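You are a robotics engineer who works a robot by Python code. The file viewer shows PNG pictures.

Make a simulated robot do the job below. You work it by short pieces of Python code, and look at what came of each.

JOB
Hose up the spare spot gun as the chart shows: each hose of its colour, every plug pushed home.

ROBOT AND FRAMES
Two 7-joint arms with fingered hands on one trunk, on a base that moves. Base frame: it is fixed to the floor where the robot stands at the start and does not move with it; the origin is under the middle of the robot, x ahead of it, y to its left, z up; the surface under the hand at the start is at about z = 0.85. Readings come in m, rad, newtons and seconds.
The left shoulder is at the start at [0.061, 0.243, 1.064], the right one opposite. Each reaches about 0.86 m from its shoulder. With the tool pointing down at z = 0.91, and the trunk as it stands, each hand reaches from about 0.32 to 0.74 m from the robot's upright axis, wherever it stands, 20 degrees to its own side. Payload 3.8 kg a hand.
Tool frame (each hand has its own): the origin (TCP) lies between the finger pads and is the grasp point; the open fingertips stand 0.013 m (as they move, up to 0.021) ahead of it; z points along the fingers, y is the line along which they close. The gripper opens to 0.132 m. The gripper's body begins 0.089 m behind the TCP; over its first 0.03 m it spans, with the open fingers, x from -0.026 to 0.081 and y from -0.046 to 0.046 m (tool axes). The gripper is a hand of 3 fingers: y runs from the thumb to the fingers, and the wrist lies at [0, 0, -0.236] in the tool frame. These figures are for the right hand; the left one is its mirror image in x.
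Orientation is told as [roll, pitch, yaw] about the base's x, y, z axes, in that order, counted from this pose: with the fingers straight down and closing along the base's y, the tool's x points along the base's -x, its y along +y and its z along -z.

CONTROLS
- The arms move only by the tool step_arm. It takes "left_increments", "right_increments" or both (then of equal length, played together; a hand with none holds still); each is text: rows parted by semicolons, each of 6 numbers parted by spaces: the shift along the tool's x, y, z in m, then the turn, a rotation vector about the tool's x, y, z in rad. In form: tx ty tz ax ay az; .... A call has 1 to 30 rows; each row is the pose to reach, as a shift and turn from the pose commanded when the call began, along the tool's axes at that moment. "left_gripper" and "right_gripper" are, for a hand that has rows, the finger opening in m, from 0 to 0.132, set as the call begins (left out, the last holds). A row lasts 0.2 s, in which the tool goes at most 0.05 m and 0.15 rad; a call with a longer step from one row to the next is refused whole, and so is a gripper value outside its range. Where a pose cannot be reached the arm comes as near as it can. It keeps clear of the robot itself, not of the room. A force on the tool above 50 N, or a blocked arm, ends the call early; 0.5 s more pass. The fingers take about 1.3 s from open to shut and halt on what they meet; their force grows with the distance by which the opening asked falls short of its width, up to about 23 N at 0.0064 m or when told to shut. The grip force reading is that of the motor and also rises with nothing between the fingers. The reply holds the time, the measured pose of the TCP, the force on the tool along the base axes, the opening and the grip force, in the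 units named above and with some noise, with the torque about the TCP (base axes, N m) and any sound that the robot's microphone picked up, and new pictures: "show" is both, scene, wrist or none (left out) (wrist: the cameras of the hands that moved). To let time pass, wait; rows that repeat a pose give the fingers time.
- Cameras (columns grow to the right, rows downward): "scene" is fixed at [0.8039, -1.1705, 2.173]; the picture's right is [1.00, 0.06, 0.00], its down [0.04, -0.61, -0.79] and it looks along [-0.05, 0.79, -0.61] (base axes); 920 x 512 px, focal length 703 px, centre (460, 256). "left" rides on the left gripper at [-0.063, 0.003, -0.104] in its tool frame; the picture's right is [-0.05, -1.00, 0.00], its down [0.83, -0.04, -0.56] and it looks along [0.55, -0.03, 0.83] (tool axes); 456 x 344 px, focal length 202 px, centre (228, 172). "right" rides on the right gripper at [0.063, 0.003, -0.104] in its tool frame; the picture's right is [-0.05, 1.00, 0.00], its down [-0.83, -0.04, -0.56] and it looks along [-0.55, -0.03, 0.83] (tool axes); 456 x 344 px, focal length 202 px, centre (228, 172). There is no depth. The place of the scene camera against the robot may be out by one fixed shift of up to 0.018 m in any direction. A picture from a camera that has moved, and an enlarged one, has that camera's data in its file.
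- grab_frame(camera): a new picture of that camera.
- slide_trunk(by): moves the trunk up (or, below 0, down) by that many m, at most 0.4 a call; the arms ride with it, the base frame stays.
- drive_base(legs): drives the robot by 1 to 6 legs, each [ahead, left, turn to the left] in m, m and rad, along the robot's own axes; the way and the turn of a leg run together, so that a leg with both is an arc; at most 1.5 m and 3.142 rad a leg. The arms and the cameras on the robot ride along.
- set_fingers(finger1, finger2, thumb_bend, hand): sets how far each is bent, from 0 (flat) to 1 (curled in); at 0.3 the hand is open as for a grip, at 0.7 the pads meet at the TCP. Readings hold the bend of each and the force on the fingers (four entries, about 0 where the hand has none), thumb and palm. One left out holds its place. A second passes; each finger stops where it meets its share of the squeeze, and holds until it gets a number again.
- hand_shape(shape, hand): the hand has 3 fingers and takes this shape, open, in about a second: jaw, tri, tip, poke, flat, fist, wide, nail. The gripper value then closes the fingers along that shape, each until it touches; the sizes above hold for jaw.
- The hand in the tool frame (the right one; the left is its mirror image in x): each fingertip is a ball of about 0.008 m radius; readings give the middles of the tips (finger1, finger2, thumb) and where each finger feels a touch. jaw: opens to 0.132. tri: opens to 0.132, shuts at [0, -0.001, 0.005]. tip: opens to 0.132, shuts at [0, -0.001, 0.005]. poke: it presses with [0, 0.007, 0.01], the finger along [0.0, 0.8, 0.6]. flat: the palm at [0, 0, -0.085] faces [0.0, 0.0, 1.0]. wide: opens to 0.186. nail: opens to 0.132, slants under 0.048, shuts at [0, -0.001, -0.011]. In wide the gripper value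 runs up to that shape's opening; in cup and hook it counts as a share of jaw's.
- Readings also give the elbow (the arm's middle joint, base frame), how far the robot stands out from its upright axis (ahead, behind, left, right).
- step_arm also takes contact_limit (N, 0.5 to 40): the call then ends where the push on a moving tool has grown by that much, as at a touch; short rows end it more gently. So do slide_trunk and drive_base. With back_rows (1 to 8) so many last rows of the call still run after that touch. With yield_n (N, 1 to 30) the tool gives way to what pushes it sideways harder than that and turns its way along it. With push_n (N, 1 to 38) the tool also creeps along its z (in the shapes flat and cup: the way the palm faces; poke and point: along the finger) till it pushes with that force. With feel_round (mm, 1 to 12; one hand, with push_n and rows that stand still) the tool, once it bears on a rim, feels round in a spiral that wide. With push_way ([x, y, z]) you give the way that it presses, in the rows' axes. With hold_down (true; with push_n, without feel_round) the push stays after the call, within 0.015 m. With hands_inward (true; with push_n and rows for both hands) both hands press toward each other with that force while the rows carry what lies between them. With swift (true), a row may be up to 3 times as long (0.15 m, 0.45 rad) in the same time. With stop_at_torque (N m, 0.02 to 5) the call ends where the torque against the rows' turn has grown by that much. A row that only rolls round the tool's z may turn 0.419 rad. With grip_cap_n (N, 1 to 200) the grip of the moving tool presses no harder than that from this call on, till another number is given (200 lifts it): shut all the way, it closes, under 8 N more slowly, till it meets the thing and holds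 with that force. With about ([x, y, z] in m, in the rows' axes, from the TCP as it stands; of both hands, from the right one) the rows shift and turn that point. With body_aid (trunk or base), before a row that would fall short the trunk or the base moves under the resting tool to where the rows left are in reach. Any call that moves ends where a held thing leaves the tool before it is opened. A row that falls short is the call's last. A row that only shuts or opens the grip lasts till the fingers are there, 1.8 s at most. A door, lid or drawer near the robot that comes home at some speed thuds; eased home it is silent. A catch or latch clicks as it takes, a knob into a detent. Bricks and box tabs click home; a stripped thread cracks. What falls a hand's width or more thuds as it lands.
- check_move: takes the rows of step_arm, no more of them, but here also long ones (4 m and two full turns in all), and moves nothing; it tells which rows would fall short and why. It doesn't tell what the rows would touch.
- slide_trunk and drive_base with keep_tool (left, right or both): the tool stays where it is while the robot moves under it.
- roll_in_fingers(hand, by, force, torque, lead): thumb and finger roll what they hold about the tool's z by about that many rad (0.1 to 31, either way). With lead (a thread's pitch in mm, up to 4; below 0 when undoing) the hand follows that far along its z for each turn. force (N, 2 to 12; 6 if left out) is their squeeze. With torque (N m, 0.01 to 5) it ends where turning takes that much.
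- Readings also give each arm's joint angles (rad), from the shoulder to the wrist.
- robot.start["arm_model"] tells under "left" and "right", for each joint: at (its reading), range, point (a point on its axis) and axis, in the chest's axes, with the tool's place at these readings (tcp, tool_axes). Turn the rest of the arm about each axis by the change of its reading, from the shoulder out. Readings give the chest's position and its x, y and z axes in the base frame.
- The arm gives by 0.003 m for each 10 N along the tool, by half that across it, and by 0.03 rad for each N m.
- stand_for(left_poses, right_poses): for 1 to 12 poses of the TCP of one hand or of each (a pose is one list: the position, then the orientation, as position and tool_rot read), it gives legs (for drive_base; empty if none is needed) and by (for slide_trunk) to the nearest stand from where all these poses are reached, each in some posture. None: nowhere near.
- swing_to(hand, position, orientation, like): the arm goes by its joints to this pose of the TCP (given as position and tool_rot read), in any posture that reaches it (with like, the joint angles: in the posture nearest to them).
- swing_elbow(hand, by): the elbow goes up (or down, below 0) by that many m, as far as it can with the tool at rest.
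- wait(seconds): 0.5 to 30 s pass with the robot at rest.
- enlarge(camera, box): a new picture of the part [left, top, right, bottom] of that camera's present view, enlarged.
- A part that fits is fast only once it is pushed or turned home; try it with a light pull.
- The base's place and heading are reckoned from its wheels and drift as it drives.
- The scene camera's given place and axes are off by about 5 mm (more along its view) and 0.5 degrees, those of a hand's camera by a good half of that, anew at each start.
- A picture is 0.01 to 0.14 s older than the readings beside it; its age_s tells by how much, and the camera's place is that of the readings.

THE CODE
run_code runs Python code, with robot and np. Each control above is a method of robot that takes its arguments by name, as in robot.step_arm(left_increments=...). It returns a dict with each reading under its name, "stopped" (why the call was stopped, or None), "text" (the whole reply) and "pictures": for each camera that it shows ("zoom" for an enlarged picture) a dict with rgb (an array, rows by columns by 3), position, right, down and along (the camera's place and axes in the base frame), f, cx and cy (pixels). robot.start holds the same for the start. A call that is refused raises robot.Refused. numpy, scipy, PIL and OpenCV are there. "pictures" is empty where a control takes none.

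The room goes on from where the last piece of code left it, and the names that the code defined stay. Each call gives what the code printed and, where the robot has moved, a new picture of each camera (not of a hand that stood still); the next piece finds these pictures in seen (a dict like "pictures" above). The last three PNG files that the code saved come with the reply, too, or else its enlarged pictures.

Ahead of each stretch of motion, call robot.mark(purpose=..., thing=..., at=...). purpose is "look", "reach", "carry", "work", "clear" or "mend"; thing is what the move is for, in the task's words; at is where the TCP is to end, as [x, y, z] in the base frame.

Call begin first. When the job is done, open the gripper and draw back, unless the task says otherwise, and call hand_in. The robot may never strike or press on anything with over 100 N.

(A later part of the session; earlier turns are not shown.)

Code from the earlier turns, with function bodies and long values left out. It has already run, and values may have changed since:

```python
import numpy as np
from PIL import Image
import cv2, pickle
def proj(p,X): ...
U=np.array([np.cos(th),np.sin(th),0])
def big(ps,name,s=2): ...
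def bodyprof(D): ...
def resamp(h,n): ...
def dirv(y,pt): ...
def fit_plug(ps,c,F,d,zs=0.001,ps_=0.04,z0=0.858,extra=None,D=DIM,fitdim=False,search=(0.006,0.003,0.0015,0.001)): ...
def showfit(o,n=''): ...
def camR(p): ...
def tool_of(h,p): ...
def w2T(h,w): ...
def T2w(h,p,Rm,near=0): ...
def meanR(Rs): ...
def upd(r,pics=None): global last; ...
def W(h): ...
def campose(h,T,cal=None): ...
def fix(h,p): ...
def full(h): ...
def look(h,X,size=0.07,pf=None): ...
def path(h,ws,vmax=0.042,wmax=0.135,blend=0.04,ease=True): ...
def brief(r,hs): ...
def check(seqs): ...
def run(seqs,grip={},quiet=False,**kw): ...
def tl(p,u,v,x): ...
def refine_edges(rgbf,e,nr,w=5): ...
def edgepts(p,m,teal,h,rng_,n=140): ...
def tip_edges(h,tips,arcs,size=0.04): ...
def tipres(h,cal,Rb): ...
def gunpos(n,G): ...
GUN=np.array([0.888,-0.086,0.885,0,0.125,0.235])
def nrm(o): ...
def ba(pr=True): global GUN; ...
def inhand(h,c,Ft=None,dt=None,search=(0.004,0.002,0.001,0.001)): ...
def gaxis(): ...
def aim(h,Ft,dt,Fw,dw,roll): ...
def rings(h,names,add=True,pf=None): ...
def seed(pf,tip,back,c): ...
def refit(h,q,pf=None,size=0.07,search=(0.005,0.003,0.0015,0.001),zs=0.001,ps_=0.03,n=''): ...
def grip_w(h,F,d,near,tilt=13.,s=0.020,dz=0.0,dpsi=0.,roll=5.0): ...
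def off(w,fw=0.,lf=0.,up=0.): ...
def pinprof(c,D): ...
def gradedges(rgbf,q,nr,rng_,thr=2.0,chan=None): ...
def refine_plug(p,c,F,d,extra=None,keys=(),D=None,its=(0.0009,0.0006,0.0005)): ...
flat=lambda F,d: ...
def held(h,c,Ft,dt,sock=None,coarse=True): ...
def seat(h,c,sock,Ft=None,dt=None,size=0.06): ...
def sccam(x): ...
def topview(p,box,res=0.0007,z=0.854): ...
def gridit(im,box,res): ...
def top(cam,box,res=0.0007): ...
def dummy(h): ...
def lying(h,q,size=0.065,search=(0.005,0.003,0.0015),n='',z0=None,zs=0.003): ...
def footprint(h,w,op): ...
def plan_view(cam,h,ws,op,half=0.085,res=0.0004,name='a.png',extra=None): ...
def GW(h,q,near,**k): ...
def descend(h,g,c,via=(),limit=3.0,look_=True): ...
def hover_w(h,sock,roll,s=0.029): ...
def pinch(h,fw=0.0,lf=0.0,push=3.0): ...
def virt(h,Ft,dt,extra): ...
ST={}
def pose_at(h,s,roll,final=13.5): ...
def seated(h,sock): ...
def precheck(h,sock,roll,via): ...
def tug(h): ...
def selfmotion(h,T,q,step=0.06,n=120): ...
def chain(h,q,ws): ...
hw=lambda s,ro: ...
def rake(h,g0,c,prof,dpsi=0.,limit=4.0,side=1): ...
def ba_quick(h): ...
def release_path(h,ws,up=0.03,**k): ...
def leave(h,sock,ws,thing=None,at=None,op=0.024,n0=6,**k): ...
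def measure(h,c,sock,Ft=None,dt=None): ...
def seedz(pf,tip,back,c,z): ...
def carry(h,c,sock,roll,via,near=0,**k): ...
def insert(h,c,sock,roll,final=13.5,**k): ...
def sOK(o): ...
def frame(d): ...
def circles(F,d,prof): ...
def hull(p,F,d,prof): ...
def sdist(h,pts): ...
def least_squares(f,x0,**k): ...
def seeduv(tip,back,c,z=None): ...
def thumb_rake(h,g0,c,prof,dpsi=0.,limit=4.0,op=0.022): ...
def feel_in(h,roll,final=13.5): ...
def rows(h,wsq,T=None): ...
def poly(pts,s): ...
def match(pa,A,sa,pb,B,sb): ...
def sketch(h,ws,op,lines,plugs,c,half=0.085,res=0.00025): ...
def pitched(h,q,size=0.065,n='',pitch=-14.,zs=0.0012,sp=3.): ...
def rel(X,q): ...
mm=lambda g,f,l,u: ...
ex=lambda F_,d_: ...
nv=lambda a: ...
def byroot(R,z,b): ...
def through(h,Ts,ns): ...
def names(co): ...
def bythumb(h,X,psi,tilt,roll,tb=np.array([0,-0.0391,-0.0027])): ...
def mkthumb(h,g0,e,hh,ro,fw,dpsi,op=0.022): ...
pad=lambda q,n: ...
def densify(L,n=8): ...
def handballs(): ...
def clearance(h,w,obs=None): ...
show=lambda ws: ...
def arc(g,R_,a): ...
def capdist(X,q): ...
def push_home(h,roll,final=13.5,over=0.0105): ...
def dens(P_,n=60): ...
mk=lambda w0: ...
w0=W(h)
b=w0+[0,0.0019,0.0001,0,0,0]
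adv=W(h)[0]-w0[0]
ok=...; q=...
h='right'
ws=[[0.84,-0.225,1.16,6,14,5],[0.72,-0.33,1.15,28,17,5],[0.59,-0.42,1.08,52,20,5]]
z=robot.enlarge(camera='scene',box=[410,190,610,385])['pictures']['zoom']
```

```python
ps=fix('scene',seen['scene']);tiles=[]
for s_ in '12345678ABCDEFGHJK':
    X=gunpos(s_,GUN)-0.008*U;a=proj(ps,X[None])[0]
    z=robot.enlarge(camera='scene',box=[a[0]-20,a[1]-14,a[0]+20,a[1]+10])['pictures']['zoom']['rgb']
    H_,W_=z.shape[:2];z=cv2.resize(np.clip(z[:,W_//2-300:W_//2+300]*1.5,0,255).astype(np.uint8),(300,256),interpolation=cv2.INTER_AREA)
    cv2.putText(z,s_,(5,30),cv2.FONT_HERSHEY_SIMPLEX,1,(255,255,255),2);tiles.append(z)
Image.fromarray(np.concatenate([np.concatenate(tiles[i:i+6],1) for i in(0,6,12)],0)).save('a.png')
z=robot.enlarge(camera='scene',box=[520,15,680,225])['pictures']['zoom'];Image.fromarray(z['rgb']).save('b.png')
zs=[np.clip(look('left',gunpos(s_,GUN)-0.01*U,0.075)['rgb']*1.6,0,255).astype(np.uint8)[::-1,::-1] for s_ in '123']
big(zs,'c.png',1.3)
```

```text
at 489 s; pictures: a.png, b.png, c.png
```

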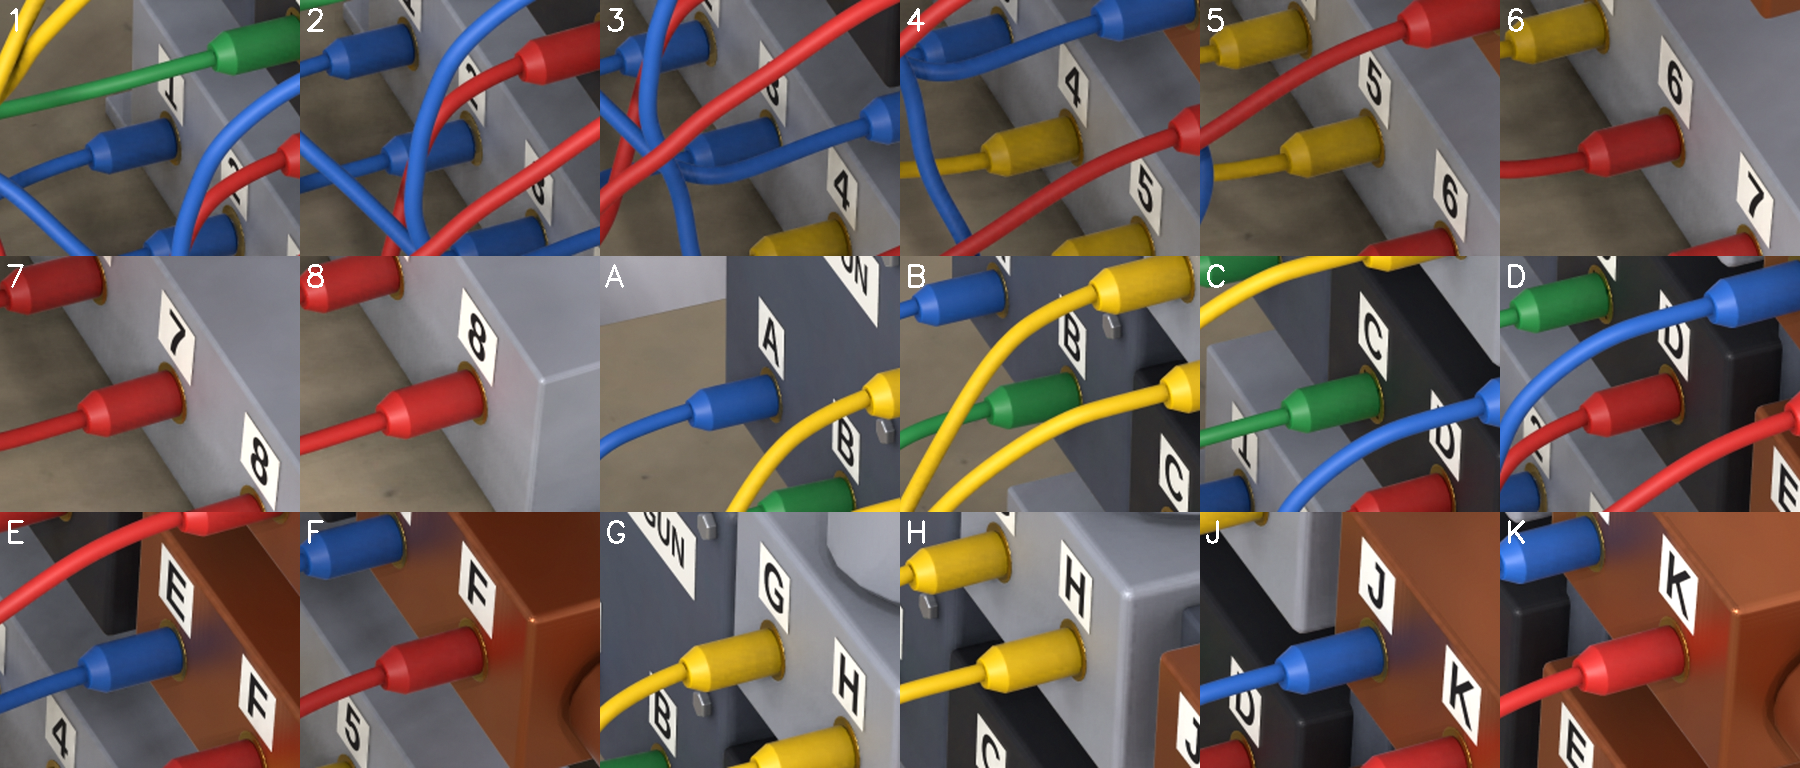

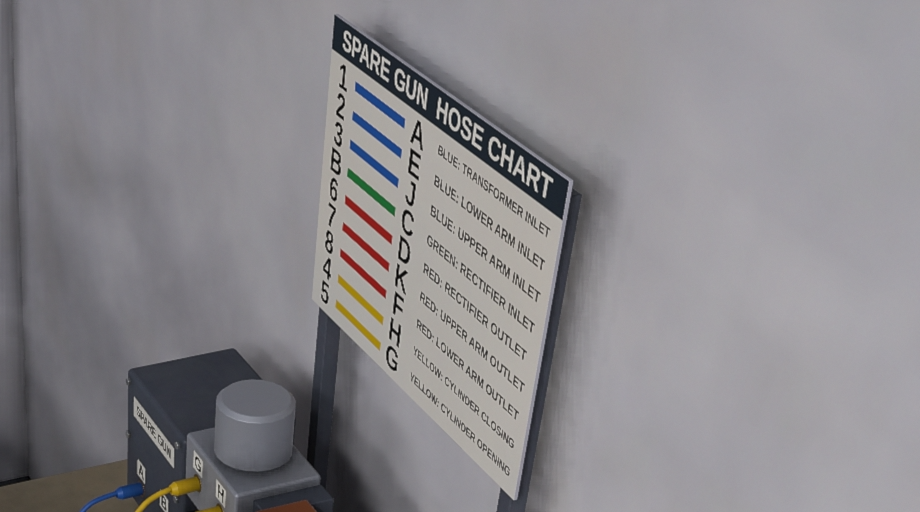

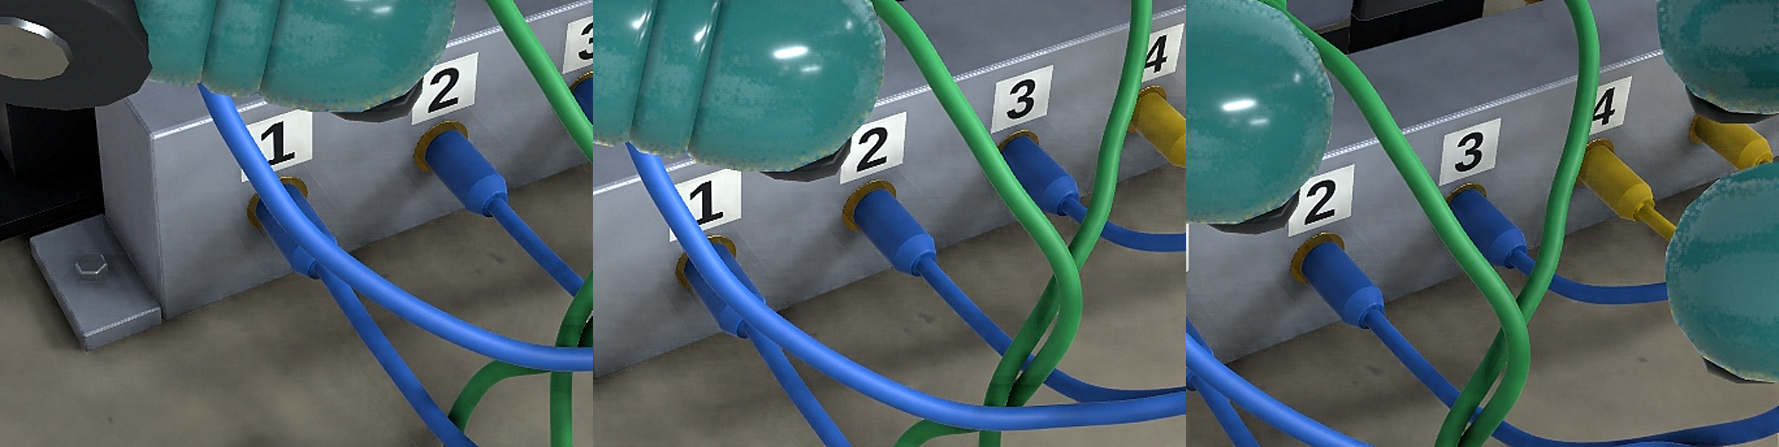

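Request:
hand_in()

```text
Handed in.
```

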